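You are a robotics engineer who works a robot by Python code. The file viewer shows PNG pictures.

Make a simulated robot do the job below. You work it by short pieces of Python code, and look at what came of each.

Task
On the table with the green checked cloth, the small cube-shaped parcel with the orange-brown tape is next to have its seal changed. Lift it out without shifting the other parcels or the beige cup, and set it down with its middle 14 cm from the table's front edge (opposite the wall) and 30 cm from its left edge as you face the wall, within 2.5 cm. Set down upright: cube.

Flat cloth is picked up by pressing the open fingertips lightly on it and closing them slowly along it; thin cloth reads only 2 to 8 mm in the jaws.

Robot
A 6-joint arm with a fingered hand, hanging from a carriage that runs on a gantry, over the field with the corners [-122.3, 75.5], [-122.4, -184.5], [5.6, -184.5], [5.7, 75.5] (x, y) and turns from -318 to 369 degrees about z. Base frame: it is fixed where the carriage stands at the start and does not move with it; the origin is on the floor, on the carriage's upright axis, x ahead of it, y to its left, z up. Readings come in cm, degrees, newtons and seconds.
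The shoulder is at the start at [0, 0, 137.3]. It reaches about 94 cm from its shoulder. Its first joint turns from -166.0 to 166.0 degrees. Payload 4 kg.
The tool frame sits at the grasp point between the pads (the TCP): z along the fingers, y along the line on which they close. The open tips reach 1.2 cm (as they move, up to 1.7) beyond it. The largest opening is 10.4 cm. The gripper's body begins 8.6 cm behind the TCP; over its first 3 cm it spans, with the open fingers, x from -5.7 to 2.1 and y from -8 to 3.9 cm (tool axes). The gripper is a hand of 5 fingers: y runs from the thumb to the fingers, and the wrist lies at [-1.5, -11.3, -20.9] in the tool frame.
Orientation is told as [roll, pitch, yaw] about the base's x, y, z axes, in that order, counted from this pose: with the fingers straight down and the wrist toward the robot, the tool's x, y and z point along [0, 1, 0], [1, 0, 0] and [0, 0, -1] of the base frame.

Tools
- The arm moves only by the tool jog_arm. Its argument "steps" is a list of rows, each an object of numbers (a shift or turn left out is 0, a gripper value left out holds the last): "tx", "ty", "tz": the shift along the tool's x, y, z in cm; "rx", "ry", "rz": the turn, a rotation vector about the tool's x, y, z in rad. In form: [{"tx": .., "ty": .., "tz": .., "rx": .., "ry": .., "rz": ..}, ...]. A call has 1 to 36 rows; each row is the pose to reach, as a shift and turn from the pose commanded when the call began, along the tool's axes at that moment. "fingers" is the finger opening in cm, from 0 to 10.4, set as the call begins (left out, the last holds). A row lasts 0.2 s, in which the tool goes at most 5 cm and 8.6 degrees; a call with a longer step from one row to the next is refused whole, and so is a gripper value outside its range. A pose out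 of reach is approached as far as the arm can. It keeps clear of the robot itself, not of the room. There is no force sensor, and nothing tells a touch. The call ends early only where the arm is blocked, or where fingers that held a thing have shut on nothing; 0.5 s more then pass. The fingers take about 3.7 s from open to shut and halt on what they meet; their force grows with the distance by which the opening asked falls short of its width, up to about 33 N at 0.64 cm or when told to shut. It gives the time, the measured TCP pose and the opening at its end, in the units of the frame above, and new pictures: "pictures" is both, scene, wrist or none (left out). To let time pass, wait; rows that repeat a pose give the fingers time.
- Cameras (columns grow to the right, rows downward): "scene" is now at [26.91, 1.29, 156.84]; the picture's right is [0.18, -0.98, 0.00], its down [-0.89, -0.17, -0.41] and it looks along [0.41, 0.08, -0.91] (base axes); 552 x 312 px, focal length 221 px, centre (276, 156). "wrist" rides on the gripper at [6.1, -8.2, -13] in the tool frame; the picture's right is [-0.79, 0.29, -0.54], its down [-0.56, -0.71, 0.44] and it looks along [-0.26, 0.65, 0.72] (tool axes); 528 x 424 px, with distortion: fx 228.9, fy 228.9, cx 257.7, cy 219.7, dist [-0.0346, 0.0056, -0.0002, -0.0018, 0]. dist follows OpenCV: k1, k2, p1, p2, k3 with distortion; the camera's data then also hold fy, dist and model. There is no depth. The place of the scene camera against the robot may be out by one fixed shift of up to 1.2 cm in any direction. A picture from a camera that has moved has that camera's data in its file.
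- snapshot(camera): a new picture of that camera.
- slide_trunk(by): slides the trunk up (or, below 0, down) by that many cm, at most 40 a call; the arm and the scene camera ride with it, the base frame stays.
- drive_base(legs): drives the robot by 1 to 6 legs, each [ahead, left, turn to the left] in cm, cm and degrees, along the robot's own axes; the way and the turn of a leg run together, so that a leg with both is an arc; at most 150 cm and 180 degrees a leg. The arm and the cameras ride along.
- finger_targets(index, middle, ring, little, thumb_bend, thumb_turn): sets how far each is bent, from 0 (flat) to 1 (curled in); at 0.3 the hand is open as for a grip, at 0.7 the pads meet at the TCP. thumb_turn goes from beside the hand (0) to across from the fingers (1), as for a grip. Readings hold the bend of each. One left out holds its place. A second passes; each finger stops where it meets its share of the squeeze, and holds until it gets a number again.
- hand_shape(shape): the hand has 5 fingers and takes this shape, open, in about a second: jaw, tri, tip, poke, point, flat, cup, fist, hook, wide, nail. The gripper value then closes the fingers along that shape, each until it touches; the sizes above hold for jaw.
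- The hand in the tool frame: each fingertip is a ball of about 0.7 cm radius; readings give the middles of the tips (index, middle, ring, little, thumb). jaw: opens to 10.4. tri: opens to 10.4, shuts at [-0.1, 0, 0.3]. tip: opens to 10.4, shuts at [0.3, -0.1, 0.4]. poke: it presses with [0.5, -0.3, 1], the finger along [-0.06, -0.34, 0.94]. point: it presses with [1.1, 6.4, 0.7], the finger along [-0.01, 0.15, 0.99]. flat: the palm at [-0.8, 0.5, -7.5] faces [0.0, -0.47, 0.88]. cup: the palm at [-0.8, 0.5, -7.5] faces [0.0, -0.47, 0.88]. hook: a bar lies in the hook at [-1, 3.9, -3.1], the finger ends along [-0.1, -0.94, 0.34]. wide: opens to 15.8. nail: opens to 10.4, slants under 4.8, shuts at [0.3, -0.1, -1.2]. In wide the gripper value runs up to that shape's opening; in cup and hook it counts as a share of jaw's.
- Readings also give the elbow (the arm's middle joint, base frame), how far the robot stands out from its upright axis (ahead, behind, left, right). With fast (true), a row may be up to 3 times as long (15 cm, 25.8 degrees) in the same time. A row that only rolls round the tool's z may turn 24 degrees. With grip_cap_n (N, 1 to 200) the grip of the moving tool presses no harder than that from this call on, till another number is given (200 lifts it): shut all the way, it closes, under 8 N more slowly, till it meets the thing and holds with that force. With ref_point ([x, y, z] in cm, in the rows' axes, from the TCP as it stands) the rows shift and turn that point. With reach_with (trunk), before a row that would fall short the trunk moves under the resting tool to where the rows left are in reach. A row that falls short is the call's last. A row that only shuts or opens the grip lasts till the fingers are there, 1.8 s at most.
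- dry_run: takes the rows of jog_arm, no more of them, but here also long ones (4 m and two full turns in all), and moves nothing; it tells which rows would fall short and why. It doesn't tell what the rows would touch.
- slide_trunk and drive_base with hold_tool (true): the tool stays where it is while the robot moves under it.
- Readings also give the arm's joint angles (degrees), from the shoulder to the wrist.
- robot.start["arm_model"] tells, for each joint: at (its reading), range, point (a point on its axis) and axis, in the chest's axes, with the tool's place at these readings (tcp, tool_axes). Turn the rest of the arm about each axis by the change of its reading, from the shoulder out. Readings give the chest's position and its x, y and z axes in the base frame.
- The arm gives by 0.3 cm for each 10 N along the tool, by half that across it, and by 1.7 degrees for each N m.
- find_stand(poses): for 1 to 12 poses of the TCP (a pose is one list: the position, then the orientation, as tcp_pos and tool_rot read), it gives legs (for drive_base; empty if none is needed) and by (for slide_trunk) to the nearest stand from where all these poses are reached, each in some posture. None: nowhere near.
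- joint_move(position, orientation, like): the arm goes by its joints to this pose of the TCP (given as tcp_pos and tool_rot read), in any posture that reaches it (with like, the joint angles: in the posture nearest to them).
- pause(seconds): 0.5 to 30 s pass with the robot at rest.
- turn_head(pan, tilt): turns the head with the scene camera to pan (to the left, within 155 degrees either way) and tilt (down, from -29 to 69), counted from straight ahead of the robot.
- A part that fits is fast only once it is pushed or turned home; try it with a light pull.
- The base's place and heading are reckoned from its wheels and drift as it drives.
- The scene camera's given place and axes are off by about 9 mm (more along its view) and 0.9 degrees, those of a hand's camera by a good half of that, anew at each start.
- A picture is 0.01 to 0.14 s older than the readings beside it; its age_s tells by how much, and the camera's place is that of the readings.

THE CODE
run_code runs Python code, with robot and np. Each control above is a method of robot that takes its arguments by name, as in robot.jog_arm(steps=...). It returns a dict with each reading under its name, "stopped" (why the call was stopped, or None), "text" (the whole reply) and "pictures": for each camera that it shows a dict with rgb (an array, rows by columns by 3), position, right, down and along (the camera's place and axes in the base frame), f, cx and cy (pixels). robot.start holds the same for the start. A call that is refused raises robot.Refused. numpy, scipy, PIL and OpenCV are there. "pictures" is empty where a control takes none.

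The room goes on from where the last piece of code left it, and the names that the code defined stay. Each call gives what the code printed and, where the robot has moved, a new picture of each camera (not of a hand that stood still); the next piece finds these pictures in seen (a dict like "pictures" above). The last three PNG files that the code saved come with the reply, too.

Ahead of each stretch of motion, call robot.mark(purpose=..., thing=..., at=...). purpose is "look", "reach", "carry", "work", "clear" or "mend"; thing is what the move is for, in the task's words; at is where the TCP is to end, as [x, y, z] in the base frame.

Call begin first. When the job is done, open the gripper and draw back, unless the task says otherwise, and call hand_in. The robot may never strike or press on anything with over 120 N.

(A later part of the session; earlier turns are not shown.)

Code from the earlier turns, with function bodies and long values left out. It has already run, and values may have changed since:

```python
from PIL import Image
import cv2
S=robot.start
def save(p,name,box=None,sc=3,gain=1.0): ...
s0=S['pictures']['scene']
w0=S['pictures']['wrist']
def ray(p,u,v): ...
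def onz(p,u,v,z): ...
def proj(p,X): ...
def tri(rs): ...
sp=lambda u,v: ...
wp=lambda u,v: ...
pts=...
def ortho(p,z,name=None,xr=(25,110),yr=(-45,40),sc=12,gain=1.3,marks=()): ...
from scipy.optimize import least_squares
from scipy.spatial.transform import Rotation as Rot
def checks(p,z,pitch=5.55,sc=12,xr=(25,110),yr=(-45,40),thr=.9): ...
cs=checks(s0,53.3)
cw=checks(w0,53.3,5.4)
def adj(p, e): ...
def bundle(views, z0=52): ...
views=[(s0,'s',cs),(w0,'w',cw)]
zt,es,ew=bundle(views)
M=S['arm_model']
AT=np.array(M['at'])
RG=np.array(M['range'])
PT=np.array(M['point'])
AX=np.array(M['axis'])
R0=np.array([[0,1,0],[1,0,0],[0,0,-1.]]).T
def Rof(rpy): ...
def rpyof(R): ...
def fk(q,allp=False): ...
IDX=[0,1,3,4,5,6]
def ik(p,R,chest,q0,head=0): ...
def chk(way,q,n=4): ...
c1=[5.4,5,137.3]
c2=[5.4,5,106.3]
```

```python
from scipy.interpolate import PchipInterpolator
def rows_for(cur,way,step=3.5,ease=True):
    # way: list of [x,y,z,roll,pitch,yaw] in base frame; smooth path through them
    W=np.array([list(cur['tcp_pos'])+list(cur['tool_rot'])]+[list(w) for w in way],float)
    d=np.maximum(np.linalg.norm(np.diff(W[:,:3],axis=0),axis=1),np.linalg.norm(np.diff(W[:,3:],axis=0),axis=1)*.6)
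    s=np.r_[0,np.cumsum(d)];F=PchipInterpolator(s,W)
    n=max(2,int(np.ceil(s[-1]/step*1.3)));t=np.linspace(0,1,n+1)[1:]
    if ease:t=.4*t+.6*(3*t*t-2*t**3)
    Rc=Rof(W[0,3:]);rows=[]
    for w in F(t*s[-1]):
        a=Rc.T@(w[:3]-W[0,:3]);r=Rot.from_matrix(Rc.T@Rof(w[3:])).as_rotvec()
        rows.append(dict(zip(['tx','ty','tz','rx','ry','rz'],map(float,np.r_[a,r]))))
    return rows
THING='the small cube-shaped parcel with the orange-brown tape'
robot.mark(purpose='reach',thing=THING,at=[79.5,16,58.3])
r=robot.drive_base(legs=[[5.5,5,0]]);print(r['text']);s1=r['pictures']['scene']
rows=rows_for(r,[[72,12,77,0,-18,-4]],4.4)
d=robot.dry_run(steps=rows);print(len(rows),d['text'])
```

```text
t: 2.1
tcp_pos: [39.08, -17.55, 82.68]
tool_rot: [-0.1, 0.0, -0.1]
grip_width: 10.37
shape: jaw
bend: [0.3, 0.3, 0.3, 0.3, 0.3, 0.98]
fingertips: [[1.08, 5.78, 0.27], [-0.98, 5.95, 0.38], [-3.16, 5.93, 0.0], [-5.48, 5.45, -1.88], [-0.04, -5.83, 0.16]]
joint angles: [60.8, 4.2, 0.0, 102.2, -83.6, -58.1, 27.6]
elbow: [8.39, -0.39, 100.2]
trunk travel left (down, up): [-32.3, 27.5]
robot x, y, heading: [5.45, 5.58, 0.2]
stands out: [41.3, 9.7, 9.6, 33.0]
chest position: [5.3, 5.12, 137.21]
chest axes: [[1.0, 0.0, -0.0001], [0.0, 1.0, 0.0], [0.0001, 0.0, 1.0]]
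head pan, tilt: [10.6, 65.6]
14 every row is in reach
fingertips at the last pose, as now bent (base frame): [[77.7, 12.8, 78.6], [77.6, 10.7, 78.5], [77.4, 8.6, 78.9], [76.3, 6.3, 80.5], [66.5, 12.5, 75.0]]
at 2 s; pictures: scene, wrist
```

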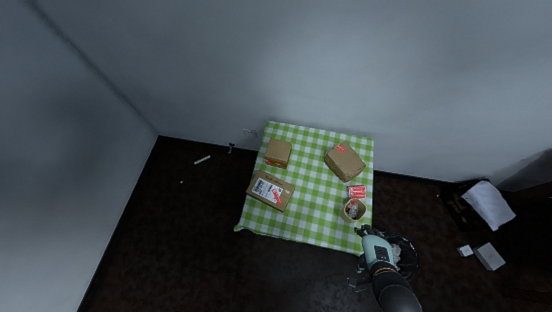

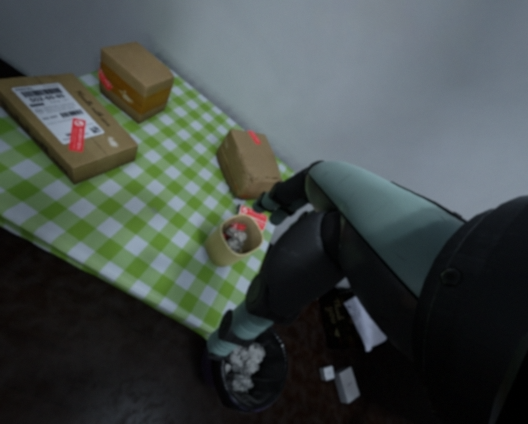

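```python
s1=seen['scene'];w1=seen['wrist']
r=robot.hand_shape(shape='wide');print(r['grip_width'],r['fingertips'])
r=robot.jog_arm(steps=rows,pictures='both');print(r['text']);s2=r['pictures']['scene'];w2=r['pictures']['wrist']
if not r['stopped']:
    r=robot.slide_trunk(by=float(106.3-r['chest position'][2]),hold_tool=True);print(r['text'])
```

```text
15.59 [[1.41, 8.35, -1.55], [-1.02, 8.36, -1.45], [-3.48, 8.17, -1.61], [-5.92, 7.45, -3.59], [0.01, -8.48, -1.47]]
t: 6.3
tcp_pos: [71.97, 12.08, 77.24]
tool_rot: [0.1, -18.0, -4.0]
grip_width: 15.71
shape: wide
bend: [0.12, 0.14, 0.1, 0.0, 0.0, 0.96]
fingertips: [[1.44, 8.53, -1.62], [-1.01, 8.65, -1.61], [-3.36, 8.66, -2.04], [-5.94, 7.64, -3.92], [0.04, -8.49, -1.54]]
joint angles: [-9.4, 24.7, 0.0, 51.8, 11.7, -21.8, 3.4]
elbow: [24.43, 8.23, 104.39]
joints allow a turn about the tool's z of: [40.0, -60.0]
trunk travel left (down, up): [-32.3, 27.5]
robot x, y, heading: [5.47, 5.61, 0.2]
stands out: [75.1, 9.4, 15.7, 9.4]
chest position: [5.31, 5.14, 137.21]
chest axes: [[1.0, 0.0, -0.0002], [0.0, 1.0, -0.0001], [0.0002, 0.0001, 1.0]]
head pan, tilt: [10.6, 65.6]
t: 11.3
tcp_pos: [71.87, 12.04, 77.22]
tool_rot: [0.2, -18.2, -4.0]
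grip_width: 15.71
shape: wide
bend: [0.12, 0.14, 0.1, 0.0, 0.0, 0.96]
fingertips: [[1.44, 8.53, -1.62], [-1.01, 8.65, -1.61], [-3.36, 8.66, -2.04], [-5.94, 7.64, -3.92], [0.04, -8.49, -1.54]]
joint angles: [-14.3, 33.7, 0.0, 96.3, 48.0, -70.0, -35.5]
elbow: [28.63, 11.09, 77.44]
trunk travel left (down, up): [-1.4, 58.4]
robot x, y, heading: [5.48, 5.61, 0.2]
stands out: [75.1, 9.4, 17.0, 9.4]
chest position: [5.33, 5.16, 106.46]
chest axes: [[1.0, 0.0, 0.0], [0.0, 1.0, 0.0], [0.0, 0.0, 1.0]]
head pan, tilt: [10.6, 65.6]
at 11 s; pictures: scene, wrist
```

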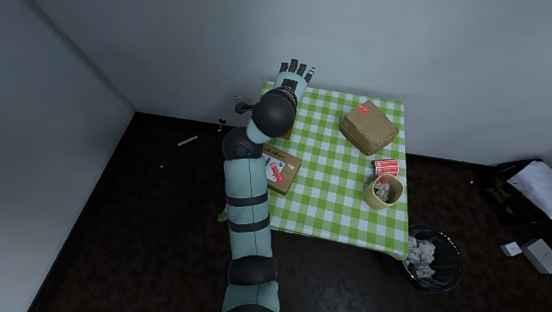

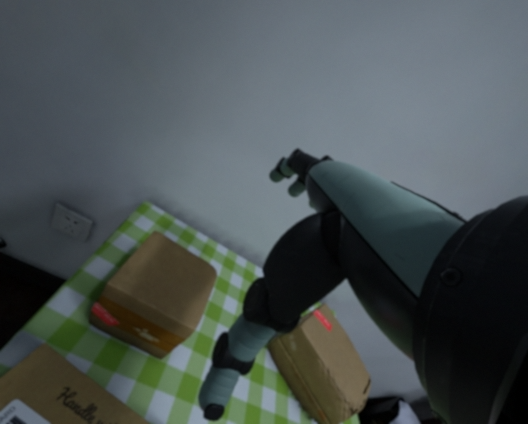

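```python
s3=seen['scene'];w3=seen['wrist']
views=[]
for p,k in [(s0,'s'),(w0,'w'),(s1,'s'),(w1,'w'),(s2,'s'),(w2,'w'),(s3,'s'),(w3,'w')]:
    c=checks(adj(p,es if k=='s' else ew),zt,5.8);c=c[(c[:,0]>46)&(c[:,0]<99)];print(k,len(c));views.append((p,k,c))
zt,es,ew=bundle(views,zt)
save(w3,'w3.png',(60,190,260,390),5,1.5)
_=ortho(adj(s3,es),zt,'os.png')
save(w1,'w1.png',(70,20,210,140),7,1.5)
```

```text
s 44
w 37
s 44
w 34
s 36
w 5
s 37
w 5
z 51.38905006531561 +- 0.2528259592043403 es [-0.61 -0.21  0.7   0.35  0.09  0.83] ew [ 0.22  0.12 -0.52 -0.49 -0.    0.49] rms px 0.12479517922416632
at 11 s; pictures: w3.png, os.png, w1.png
```

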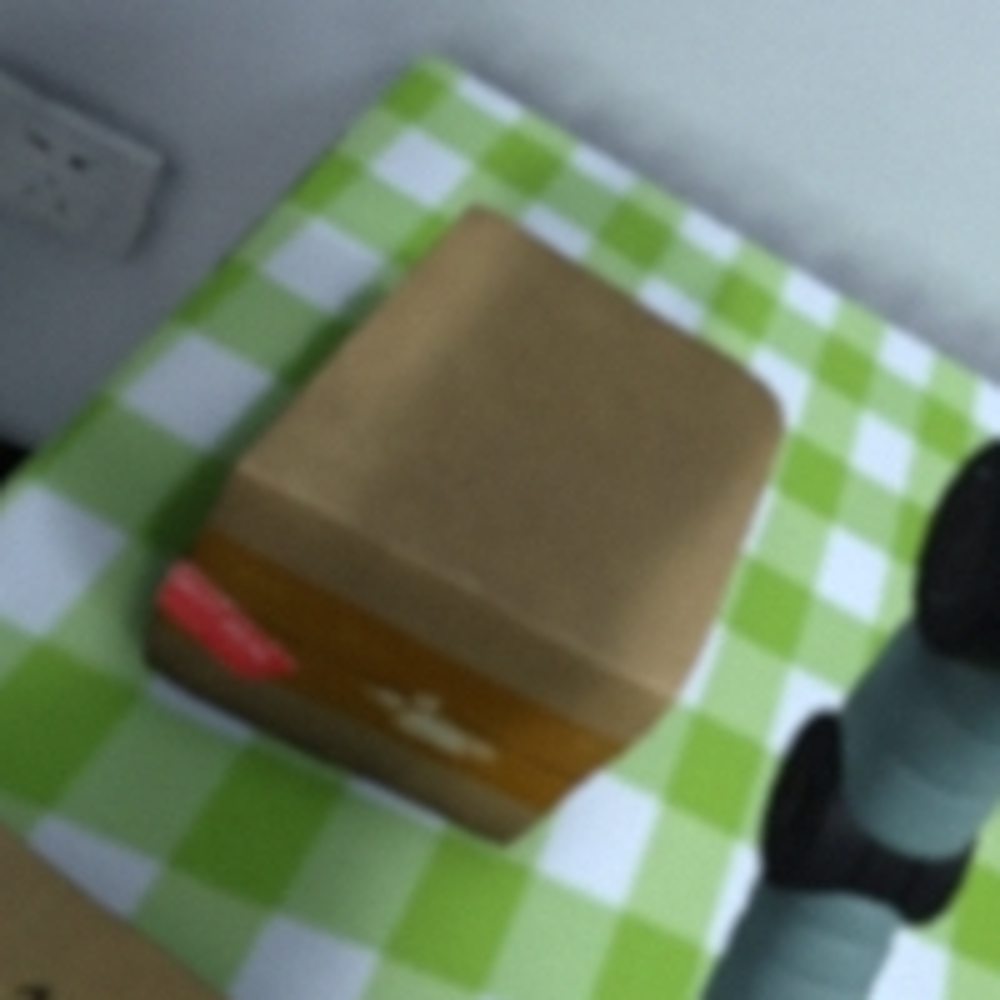

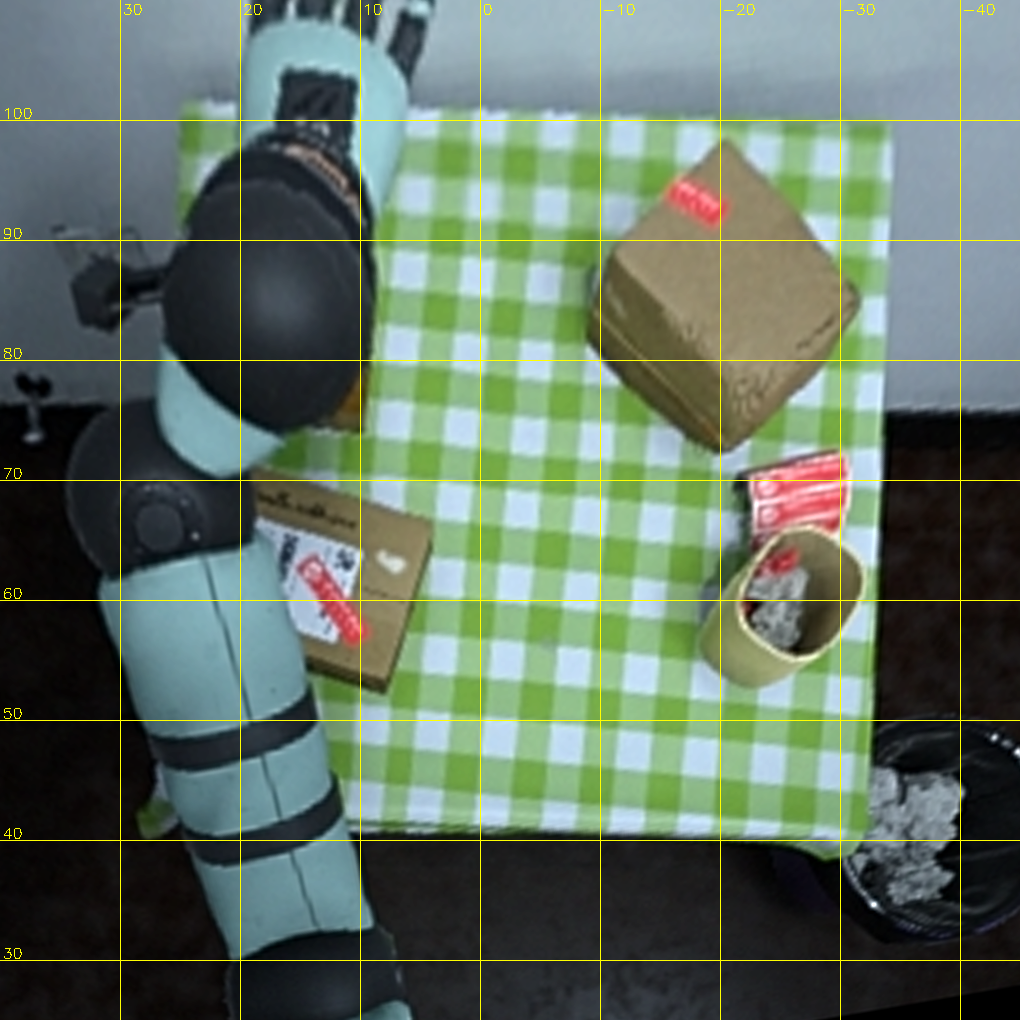

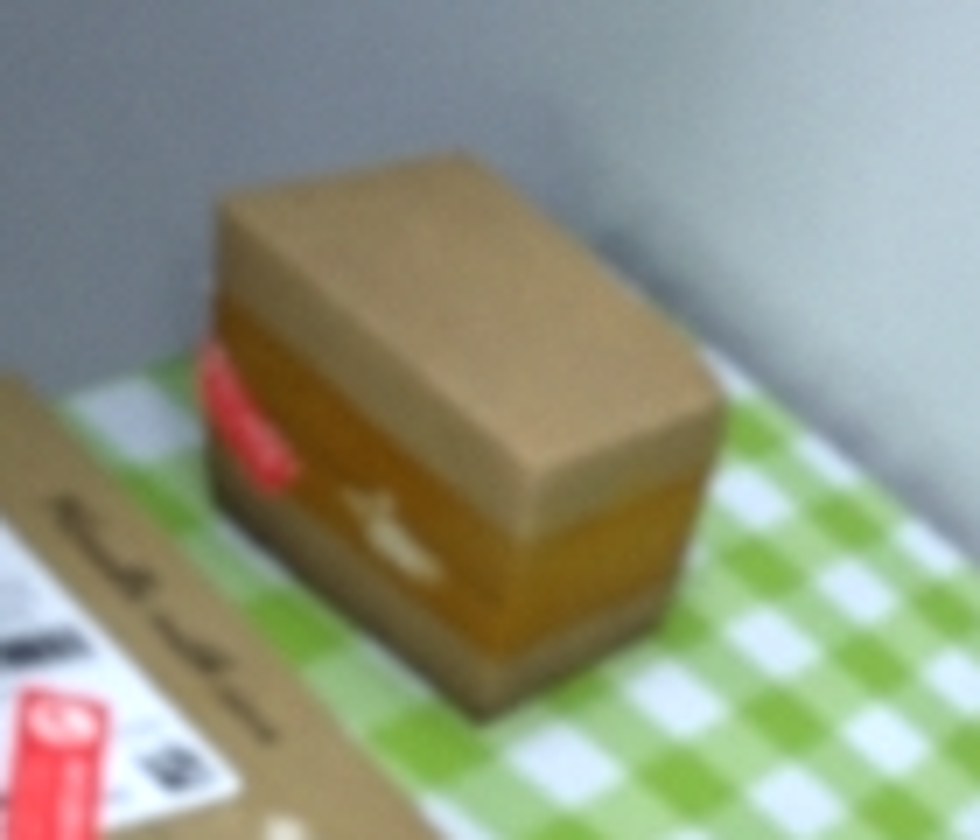

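```python
p3=lambda u,v:(60+u/5-.5,190+v/5-.5);p1=lambda u,v:(70+u/7-.5,20+v/7-.5)
C={'top FL':((293,311),(387,102),(218,198),(238,464)),'top BL':((333,195),(522,86),(462,150),(475,200)),'top BR':((476,225),(667,212),(728,385),(790,395)),'top FR':((443,350),(556,246),(535,474),(678,700)),'bot FR':((438,404),(535,398),(483,722),(510,846)),'bot FL':(None,(385,272),(212,495),(143,660)),'bot BR':(None,(635,355),(665,622),None)}
cc={}
for k,(a,b,c,d) in C.items():
    rs=[ray(adj(w0,ew),*wp(*b)),ray(adj(w1,ew),*p1(*c))]
    if a: rs.append(ray(adj(s0,es),*sp(*a)))
    if d: rs+=[ray(adj(w3,ew),*p3(*d))]*2
    cc[k],e=tri(rs);print(k,cc[k],e)
print('bot BR on table',onz(adj(w1,ew),*p1(665,622),zt))
ztop=np.mean([cc[k][2] for k in cc if 'top' in k]);print(ztop)
_=ortho(adj(w3,ew),ztop,'ot.png',xr=(68,90),yr=(4,26),sc=36,gain=1.6)
_=ortho(adj(s1,es),ztop,'ot2.png',xr=(68,90),yr=(4,26),sc=36,gain=1.6)
```

```text
top FL [74.87 20.53 62.13] [0.04, 0.09, 0.31, 0.13, 0.13]
top BL [84.51 19.53 62.28] [0.09, 0.02, 0.25, 0.14, 0.14]
top BR [83.54  9.03 62.28] [0.18, 0.1, 0.16, 0.06, 0.06]
top FR [73.7   9.77 62.12] [0.23, 0.12, 0.26, 0.1, 0.1]
bot FR [73.85  9.78 52.03] [0.14, 0.15, 0.26, 0.16, 0.16]
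bot FL [74.95 20.41 52.21] [0.09, 0.13, 0.1, 0.1]
bot BR [83.32  8.62 52.36] [0.08, 0.08]
bot BR on table [84.58  9.03 51.39]
62.20228264440573
at 11 s; pictures: ot.png, ot2.png
```

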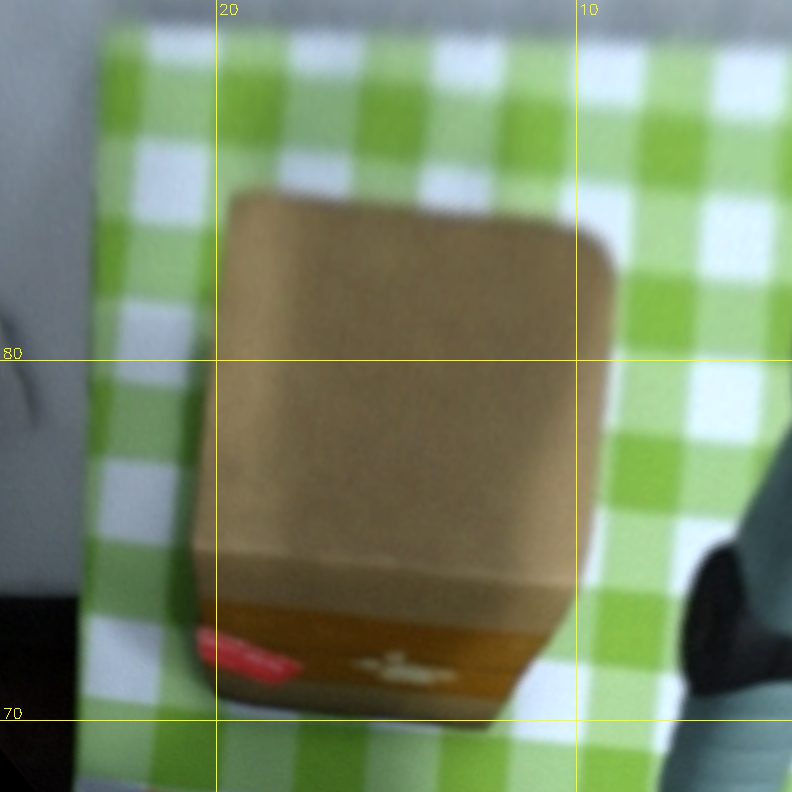

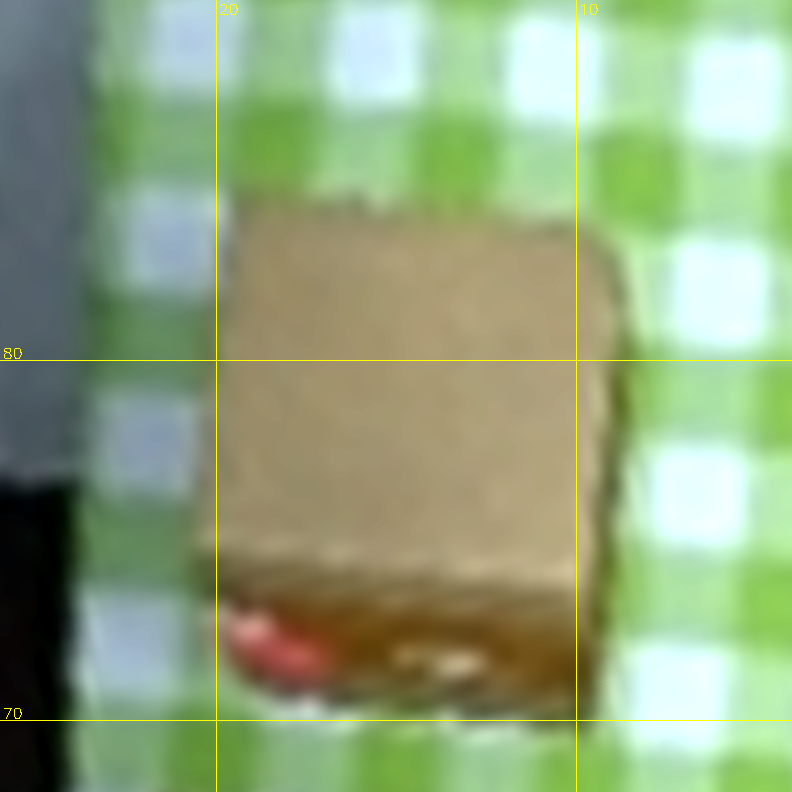

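```python
G=[79.25,15.3,58.6,0,-5,-5.6]
robot.mark(purpose='reach',thing=THING,at=G[:3])
rows=rows_for(r,[[79.1,15.25,66,0,-5.5,-5.6],G],2.8)
d=robot.dry_run(steps=rows);print(len(rows),d['text'])
if 'every row' in d['text']:
    r=robot.jog_arm(steps=rows,fingers=14,pictures='both');print(r['text'])
    save(r['pictures']['wrist'],'w4.png',None,2,1.5)
```

```text
10 every row is in reach
fingertips at the last pose, as now bent (base frame): [[87.6, 15.9, 60.9], [87.5, 13.5, 60.8], [87.2, 11.1, 61.2], [85.9, 8.6, 63.0], [70.6, 16.1, 59.3]]
t: 13.8
tcp_pos: [79.64, 15.31, 59.24]
tool_rot: [-0.1, -5.3, -5.8]
grip_width: 14.19
shape: wide
bend: [0.16, 0.2, 0.18, 0.05, 0.0, 0.96]
fingertips: [[1.3, 7.85, -1.14], [-0.98, 7.69, -0.6], [-3.28, 7.56, -1.18], [-5.9, 7.19, -3.16], [-0.08, -7.91, -1.13]]
joint angles: [-11.5, 46.0, 0.0, 43.4, 17.3, -47.3, 0.0]
elbow: [34.38, 11.21, 83.16]
joints allow a turn about the tool's z of: [20.0, -40.0]
trunk travel left (down, up): [-1.4, 58.4]
robot x, y, heading: [5.48, 5.61, 0.2]
stands out: [83.2, 9.4, 19.2, 9.4]
chest position: [5.46, 5.25, 106.34]
chest axes: [[1.0, 0.0, 0.0011], [0.0, 1.0, 0.0001], [-0.0011, -0.0001, 1.0]]
head pan, tilt: [10.6, 65.6]
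at 14 s; pictures: scene, wrist, w4.png
```

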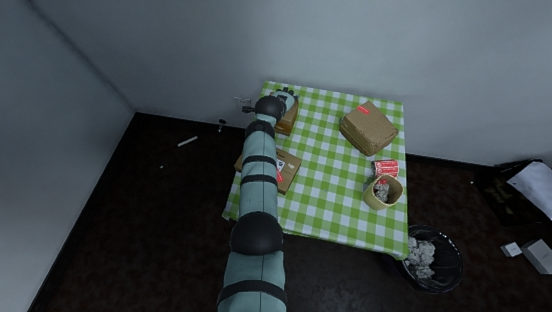

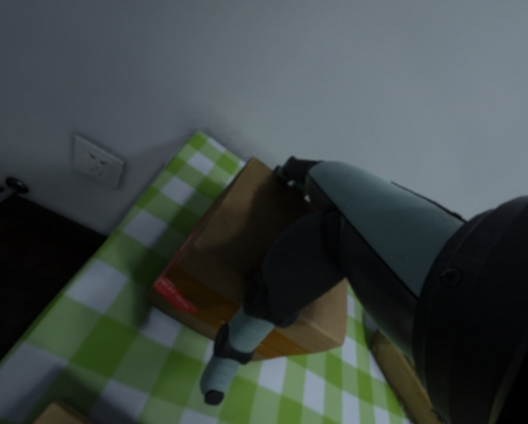

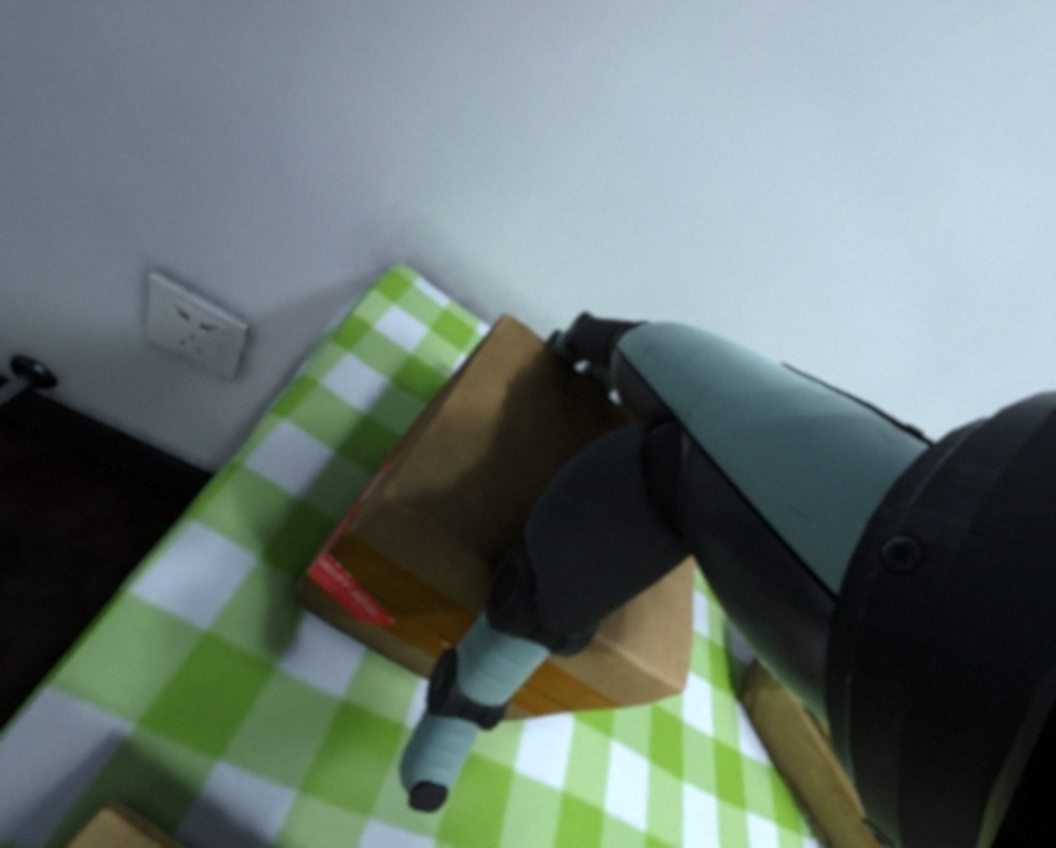

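```python
sn=robot.snapshot(camera='wrist');print(sn['text']);w4=sn['pictures']['wrist'];print(w4['position'],r['pictures']['wrist']['position'])
def overlay(p,P,name,sc=2,gain=1.6,box=None):
    im=cv2.resize(np.clip(p['rgb']*gain,0,255).astype(np.uint8),None,fx=sc,fy=sc,interpolation=cv2.INTER_CUBIC)
    for u,v in proj(p,np.array(P)): cv2.circle(im,(int((u+.5)*sc),int((v+.5)*sc)),4,(255,0,255),-1)
    im=Image.fromarray(im)
    if box: im=im.crop([b*sc for b in box])
    im.save(name)
overlay(adj(w4,ew),list(cc.values()),'ov.png',4,2.2,(130,130,380,424))
Rc=Rof(r['tool_rot'])
for k in cc: print(k,Rc.T@(cc[k]-r['tcp_pos']))
save(seen['scene'],'sc.png',(220,70,340,190),8,1.5)
```

```text
taken
[71.21 22.4  71.7 ] [71.04 22.42 71.36]
top FL [ 4.7  -4.98 -3.37]
top BL [ 4.68  4.69 -2.63]
top BR [-5.86  4.78 -2.6 ]
top FR [-6.11 -5.06 -3.35]
bot FR [-6.07 -5.85  6.71]
bot FL [ 4.61 -5.81  6.52]
bot BR [-6.27  3.69  7.26]
at 17 s; pictures: ov.png, sc.png
```

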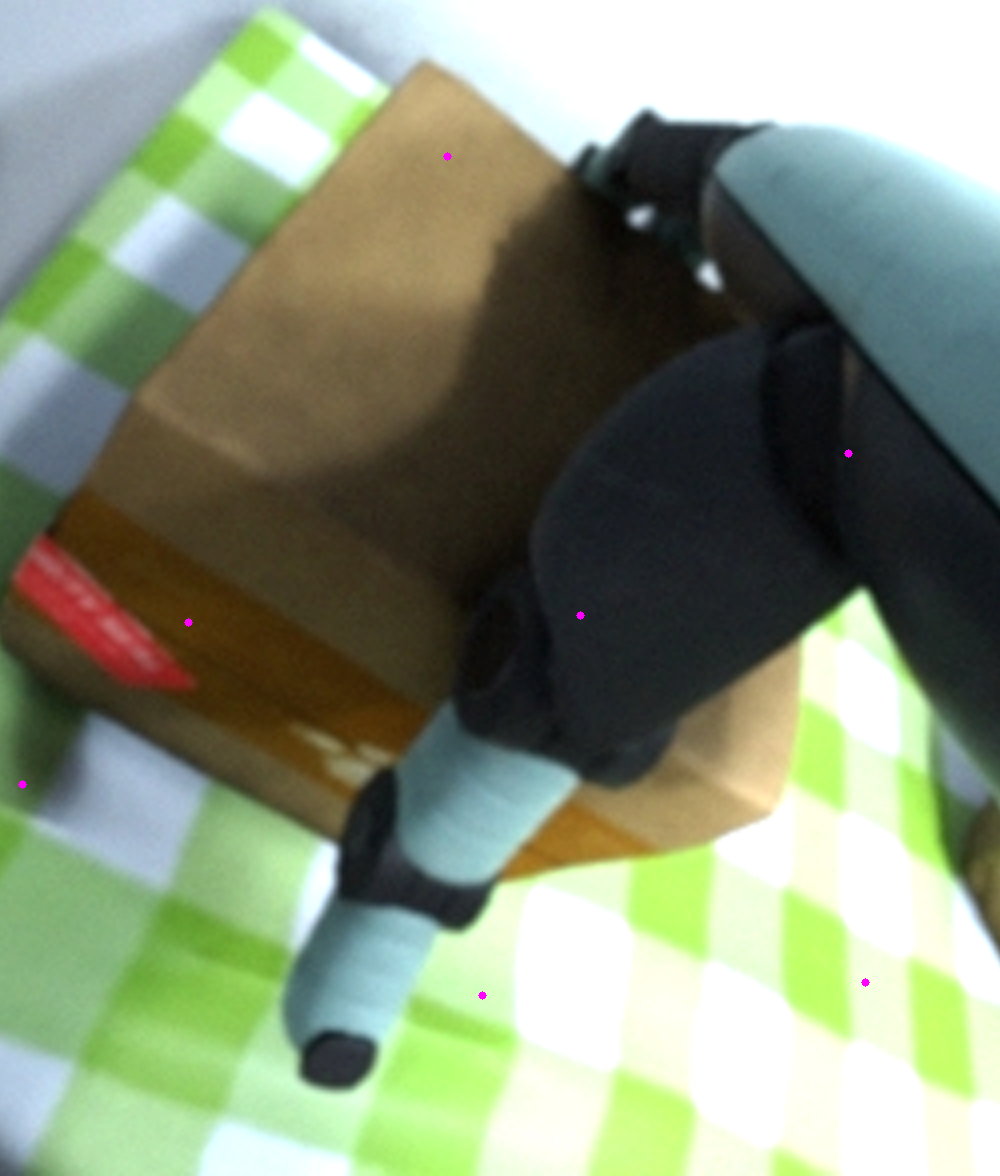

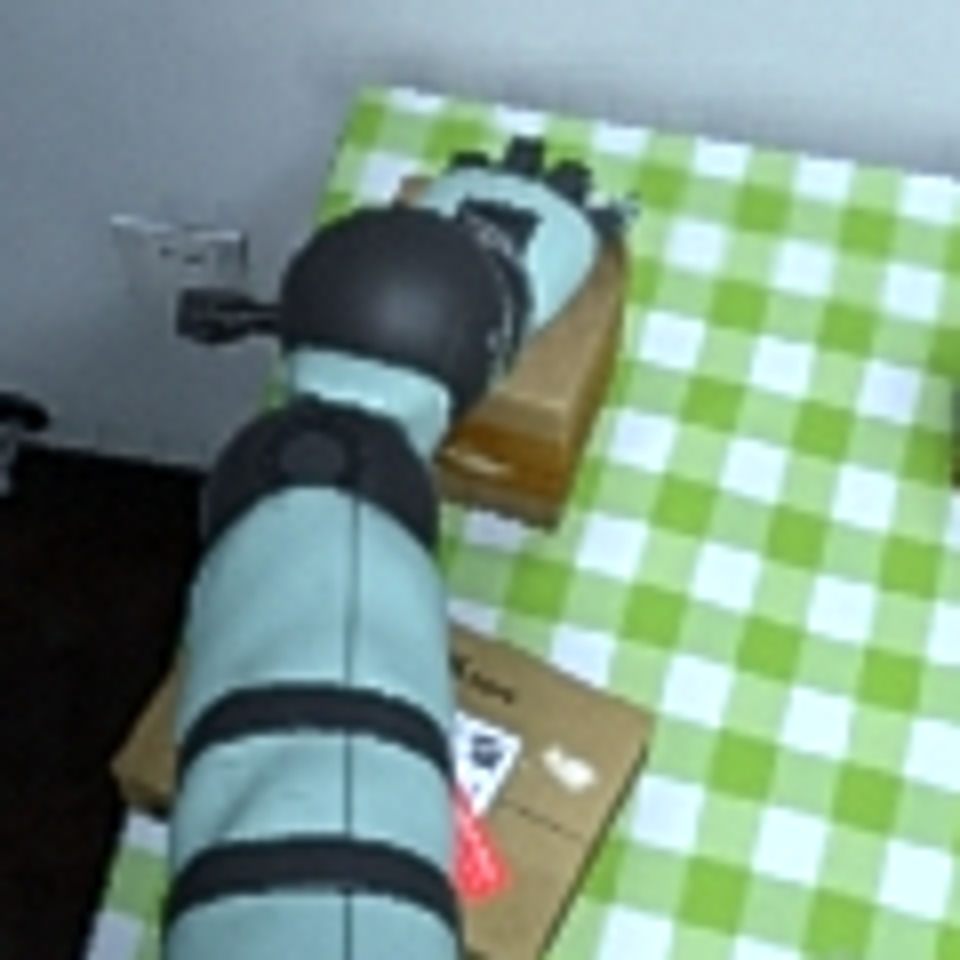

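```python
c0=np.array([79.2,14.7,56.8]);Rk0=Rot.from_euler('z',-5.6,degrees=True).as_matrix()
loc={k:Rk0.T@(v-c0) for k,v in cc.items()}
def fitcube(obs,x0=None):
    def f(x):
        R=Rot.from_euler('xyz',x[3:],degrees=True).as_matrix()
        return np.concatenate([proj(p,x[:3]+R@loc[k])[0]-np.array(uv) for p,k,uv in obs])
    q=least_squares(f,np.r_[c0,0,0,-5.6] if x0 is None else x0);print('pose',q.x,'res',q.fun.round(1));return q.x
s4=robot.snapshot(camera='scene')['pictures']['scene']
p4=lambda u,v:(130+u/4-.5,130+v/4-.5);ps=lambda u,v:(220+u/8-.5,70+v/8-.5)
W=adj(w4,ew);Sx=adj(seen['scene'],es)
x=fitcube([(W,'top BL',p4(425,57)),(W,'top FL',p4(136,395)),(W,'top FR',p4(775,815)),(W,'bot FL',p4(-2,635)),(Sx,'bot FR',ps(555,530)),(Sx,'top FR',ps(568,410))])
Rk=Rot.from_euler('xyz',x[3:],degrees=True).as_matrix()
tcp=np.array(r['tcp_pos'])+w4['position']-r['pictures']['wrist']['position']
for k in loc: print(k,x[:3]+Rk@loc[k],Rc.T@(x[:3]+Rk@loc[k]-tcp))
print('table BL corner',onz(W,*p4(268,3),zt),onz(adj(w3,ew),*p3(428,52),zt))
# thumb joints: rays intersected with tool plane x=0
for n,uv in {'tip':(345,1030),'IP':(420,850),'MCP':(570,670),'MCP edge':(470,610),'meta':(700,520)}.items():
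    o,dv=ray(W,*p4(*uv));o=Rc.T@(o-tcp);dv=Rc.T@dv;print(n,o-dv*o[0]/dv[0], o+dv*(.5-o[0])/dv[0])
```

```text
pose [81.26 16.1  56.77  0.11 -0.17 -8.31] res [-0.9  0.2  0.8  0.4  0.3  0.2  0.6 -0.2 -3.9 -0.9 -4.6 -0.5]
top FL [77.2  22.12 62.09] [ 6.52 -3.04 -2.82]
top BL [86.78 20.66 62.27] [ 6.05  6.61 -2.1 ]
top BR [85.31 10.22 62.26] [-4.49  6.21 -2.1 ]
top FR [75.52 11.43 62.07] [-4.28 -3.63 -2.83]
bot FR [75.7  11.45 51.98] [-4.22 -4.39  7.24]
bot FL [77.3  22.01 52.17] [ 6.45 -3.85  7.07]
bot BR [85.1   9.84 52.33] [-4.87  5.12  7.76]
table BL corner [101.57  24.77  51.39] [101.76  24.94  51.39]
tip [ 0.   -7.87 -0.07] [ 0.5  -7.92 -1.16]
IP [ 0.   -5.64 -0.5 ] [ 0.5  -5.87 -1.56]
MCP [ 0.   -3.45 -3.18] [ 0.5  -3.86 -4.02]
MCP edge [ 0.   -1.52  0.67] [ 0.5  -2.09 -0.49]
meta [ 0.   -1.82 -5.35] [ 0.5  -2.37 -6.01]
at 21 s; pictures: none, as the robot has not moved
```

```python
d=robot.dry_run(steps=[dict(tx=0)]);print(d['text'])
print((tcp+np.array(r['fingertips'])@Rc.T))
P=[x[:3]+Rk@loc[k] for k in loc]
overlay(adj(s4,es),P+[[101.7,24.9,zt]],'sc.png',8,1.5,(220,70,340,190))
overlay(W,P+list(tcp+np.array(r['fingertips'])@Rc.T),'ov.png',4,2.2,(130,110,380,424))
print(s4['position'],s3['position'],s4['right'],s3['right'])
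```

```text
every row is in reach
fingertips at the last pose, as now bent (base frame): [[87.3, 15.9, 60.4], [86.4, 13.6, 59.7], [86.2, 11.3, 60.1], [85.1, 8.9, 62.0], [71.1, 16.1, 59.0]]
[[87.61 15.81 61.44]
 [87.27 13.55 60.89]
 [86.86 11.28 61.46]
 [86.05  8.73 63.4 ]
 [71.86 16.02 59.97]]
[ 32.42   6.52 126.08] [ 32.28   6.5  126.03] [ 0.18 -0.98  0.  ] [ 0.18 -0.98  0.  ]
at 25 s; pictures: scene, wrist, sc.png, ov.png
```

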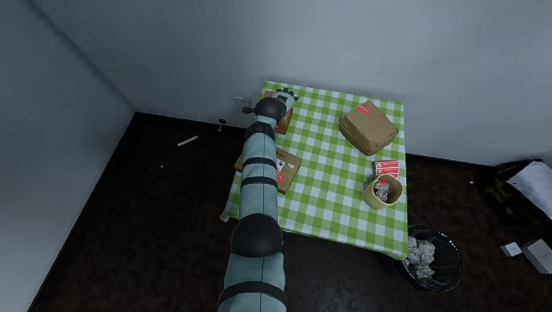

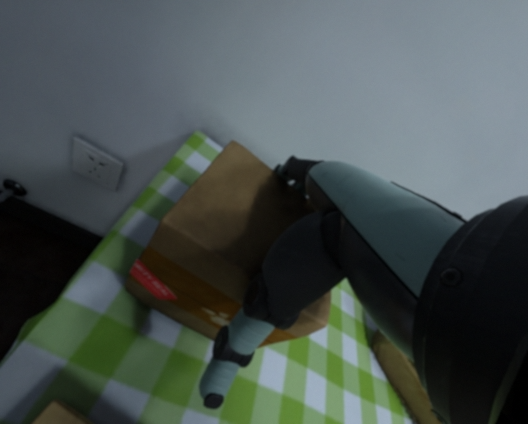

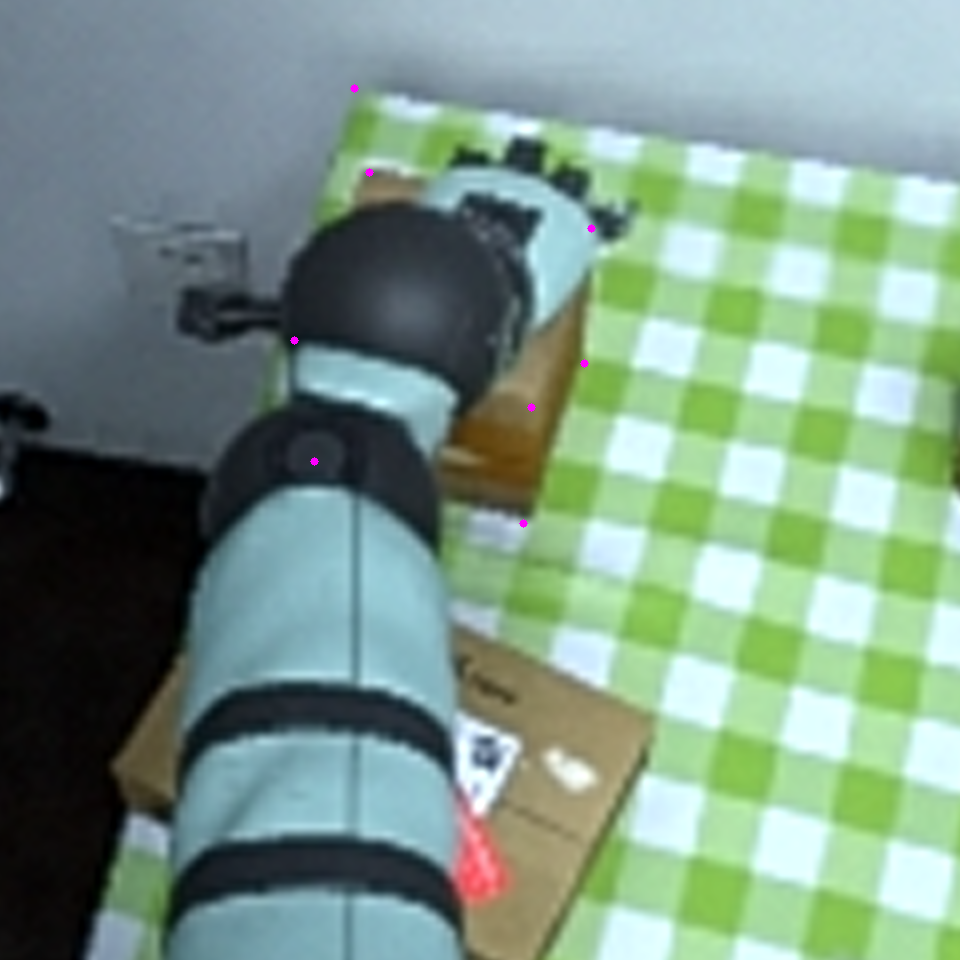

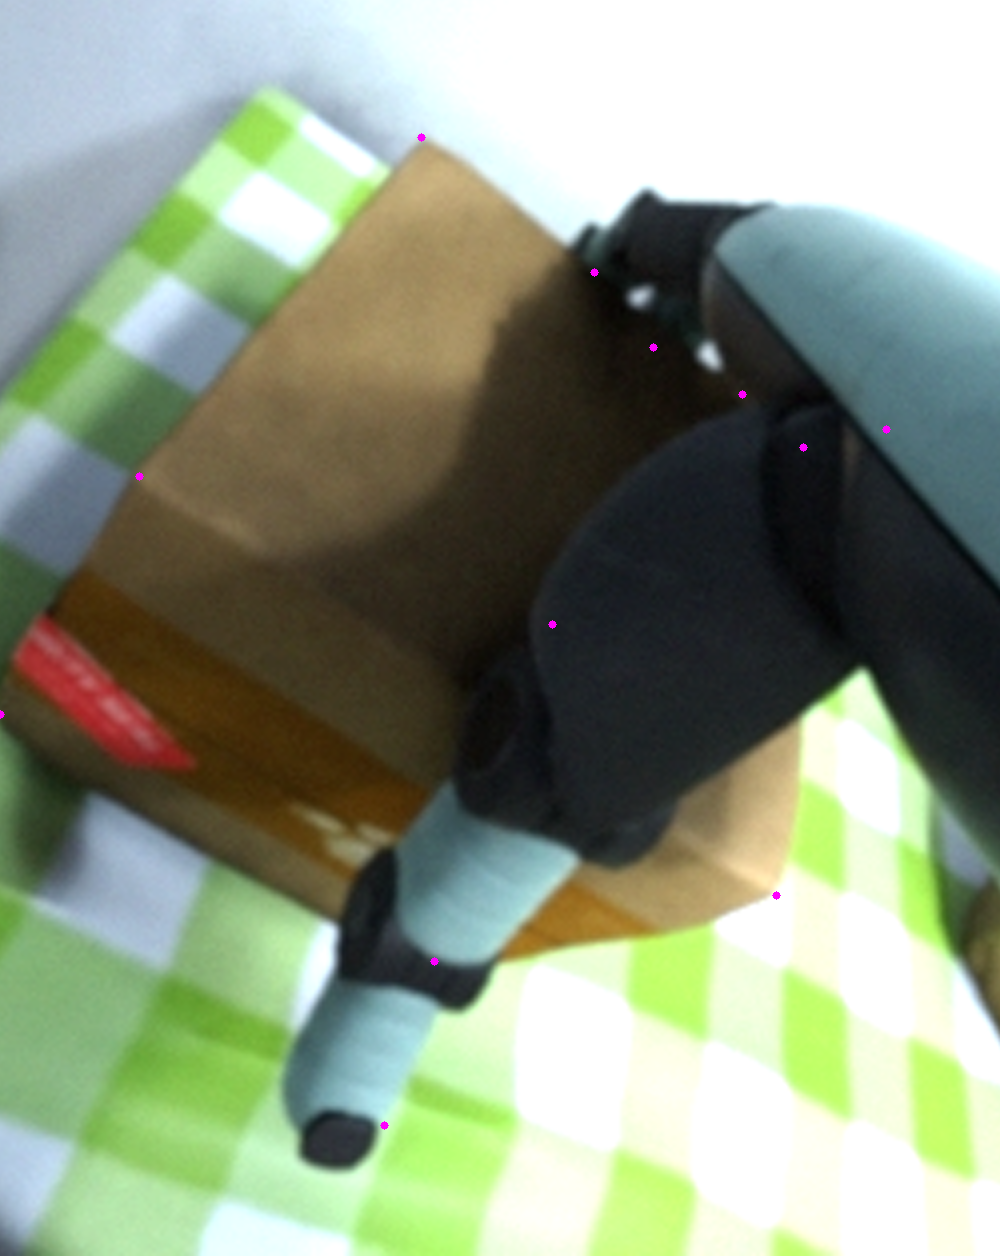

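```python
cmd={'tcp_pos':np.array([79.2,15.35,58.55]),'tool_rot':np.array([0,-4.9,-5.6])}
G2=[80.0,16.8,60.5,0,-2,-8]
robot.mark(purpose='mend',thing=THING,at=G2[:3])
rows=rows_for(cmd,[[79.7,15.5,60.3,0,-4,-6],G2],1.2)
r=robot.jog_arm(steps=rows,pictures='both');print(r['text'])
w5=robot.snapshot(camera='wrist')['pictures']['wrist'];s5=robot.snapshot(camera='scene')['pictures']['scene']
overlay(adj(s5,es),P+[[101.7,24.9,zt]],'sc.png',8,1.5,(220,70,340,190))
overlay(adj(w5,ew),P,'ov.png',4,2.2,(110,110,380,424))
```

```text
t: 26.3
tcp_pos: [80.0, 16.62, 60.5]
tool_rot: [-0.1, -1.9, -7.7]
grip_width: 13.89
shape: wide
bend: [0.19, 0.2, 0.18, 0.1, 0.0, 0.96]
fingertips: [[1.35, 7.74, -0.81], [-0.99, 7.7, -0.77], [-3.24, 7.68, -1.22], [-5.79, 6.77, -2.88], [0.0, -7.78, -0.99]]
joint angles: [-13.0, 51.3, 0.0, 36.7, 20.1, -49.1, 0.9]
elbow: [35.83, 12.01, 86.41]
joints allow a turn about the tool's z of: [10.0, -30.0]
trunk travel left (down, up): [-1.4, 58.4]
robot x, y, heading: [5.48, 5.61, 0.2]
stands out: [83.5, 9.4, 20.8, 9.4]
chest position: [5.36, 5.19, 106.44]
chest axes: [[1.0, 0.0, -0.0001], [0.0, 1.0, -0.0001], [0.0001, 0.0001, 1.0]]
head pan, tilt: [10.6, 65.6]
at 26 s; pictures: scene, wrist, sc.png, ov.png
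```

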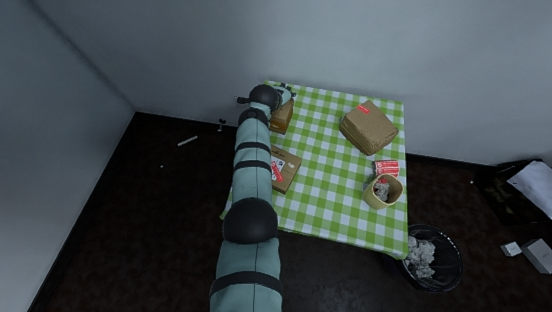

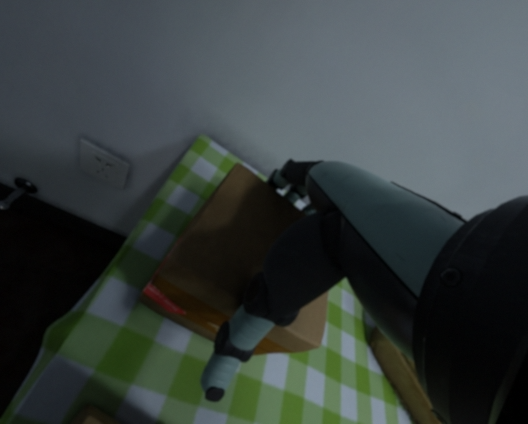

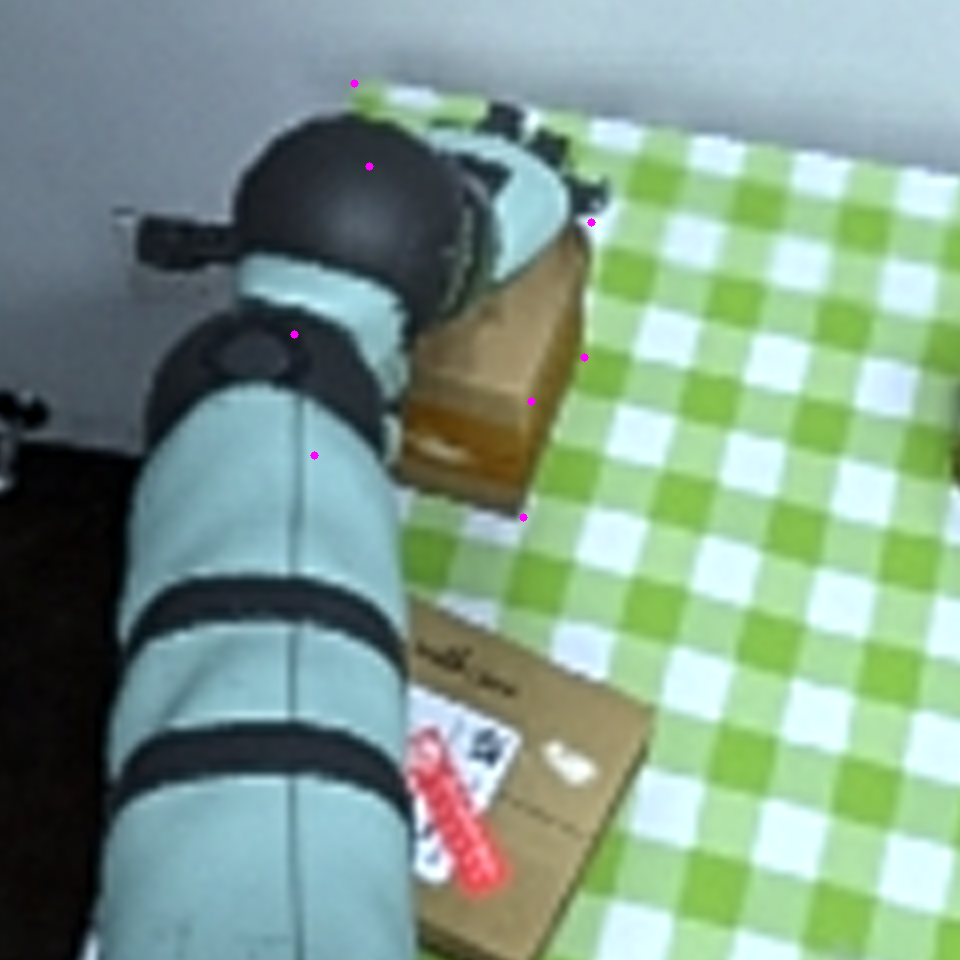

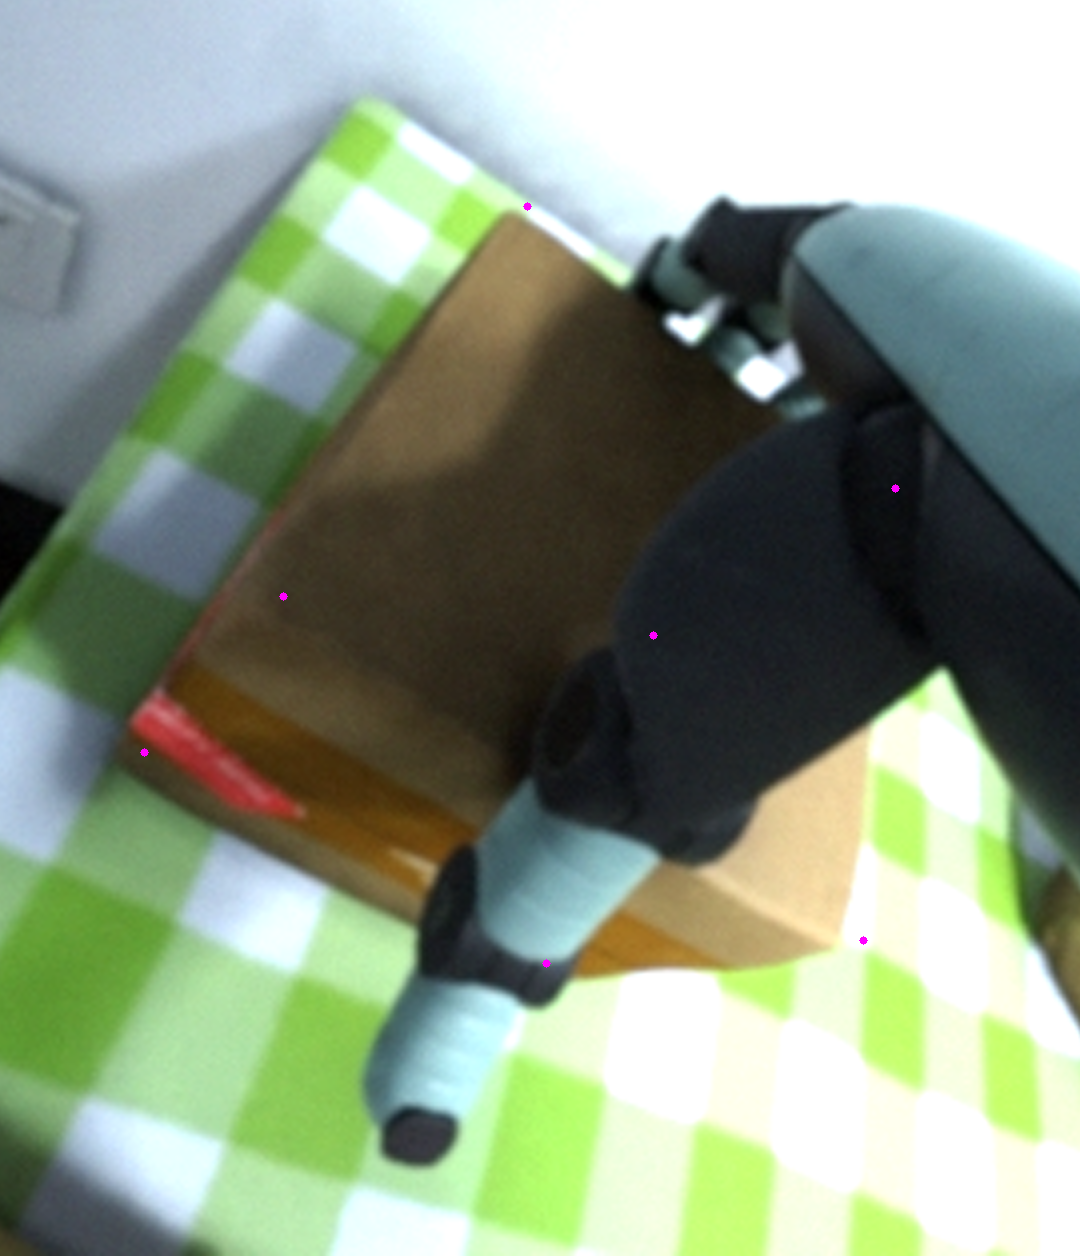

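```python
p5=lambda u,v:(110+u/4-.5,110+v/4-.5)
W=adj(w5,ew);Sx=adj(s5,es)
x=fitcube([(W,'top BL',p5(512,208)),(W,'top FL',p5(243,612)),(W,'top FR',p5(840,950)),(W,'bot FL',p5(120,768)),(Sx,'bot FR',ps(517,515)),(Sx,'top FR',ps(525,398))])
Rk=Rot.from_euler('xyz',x[3:],degrees=True).as_matrix();Rc=Rof(r['tool_rot']);tcp=np.array(r['tcp_pos'])
for k in loc: print(k,x[:3]+Rk@loc[k],Rc.T@(x[:3]+Rk@loc[k]-tcp))
_=ortho(adj(s5,es),zt,'os.png')
```

```text
pose [80.98 16.47 56.65  0.03 -0.25 -7.97] res [-1.9  0.2  0.8 -0.2  0.7  0.8  0.2 -1.2 -0.1  0.9 -0.3  1.1]
top FL [76.88 22.47 61.95] [ 5.37 -3.83 -1.59]
top BL [86.47 21.07 62.15] [ 5.27  5.87 -1.46]
top BR [85.06 10.62 62.15] [-5.27  5.87 -1.44]
top FR [75.26 11.77 61.94] [-5.44 -4.   -1.57]
bot FR [75.45 11.77 51.85] [-5.4  -4.14  8.52]
bot FL [76.99 22.35 52.03] [ 5.29 -4.03  8.33]
bot BR [84.87 10.22 52.22] [-5.68  5.41  8.47]
at 26 s; pictures: os.png
```

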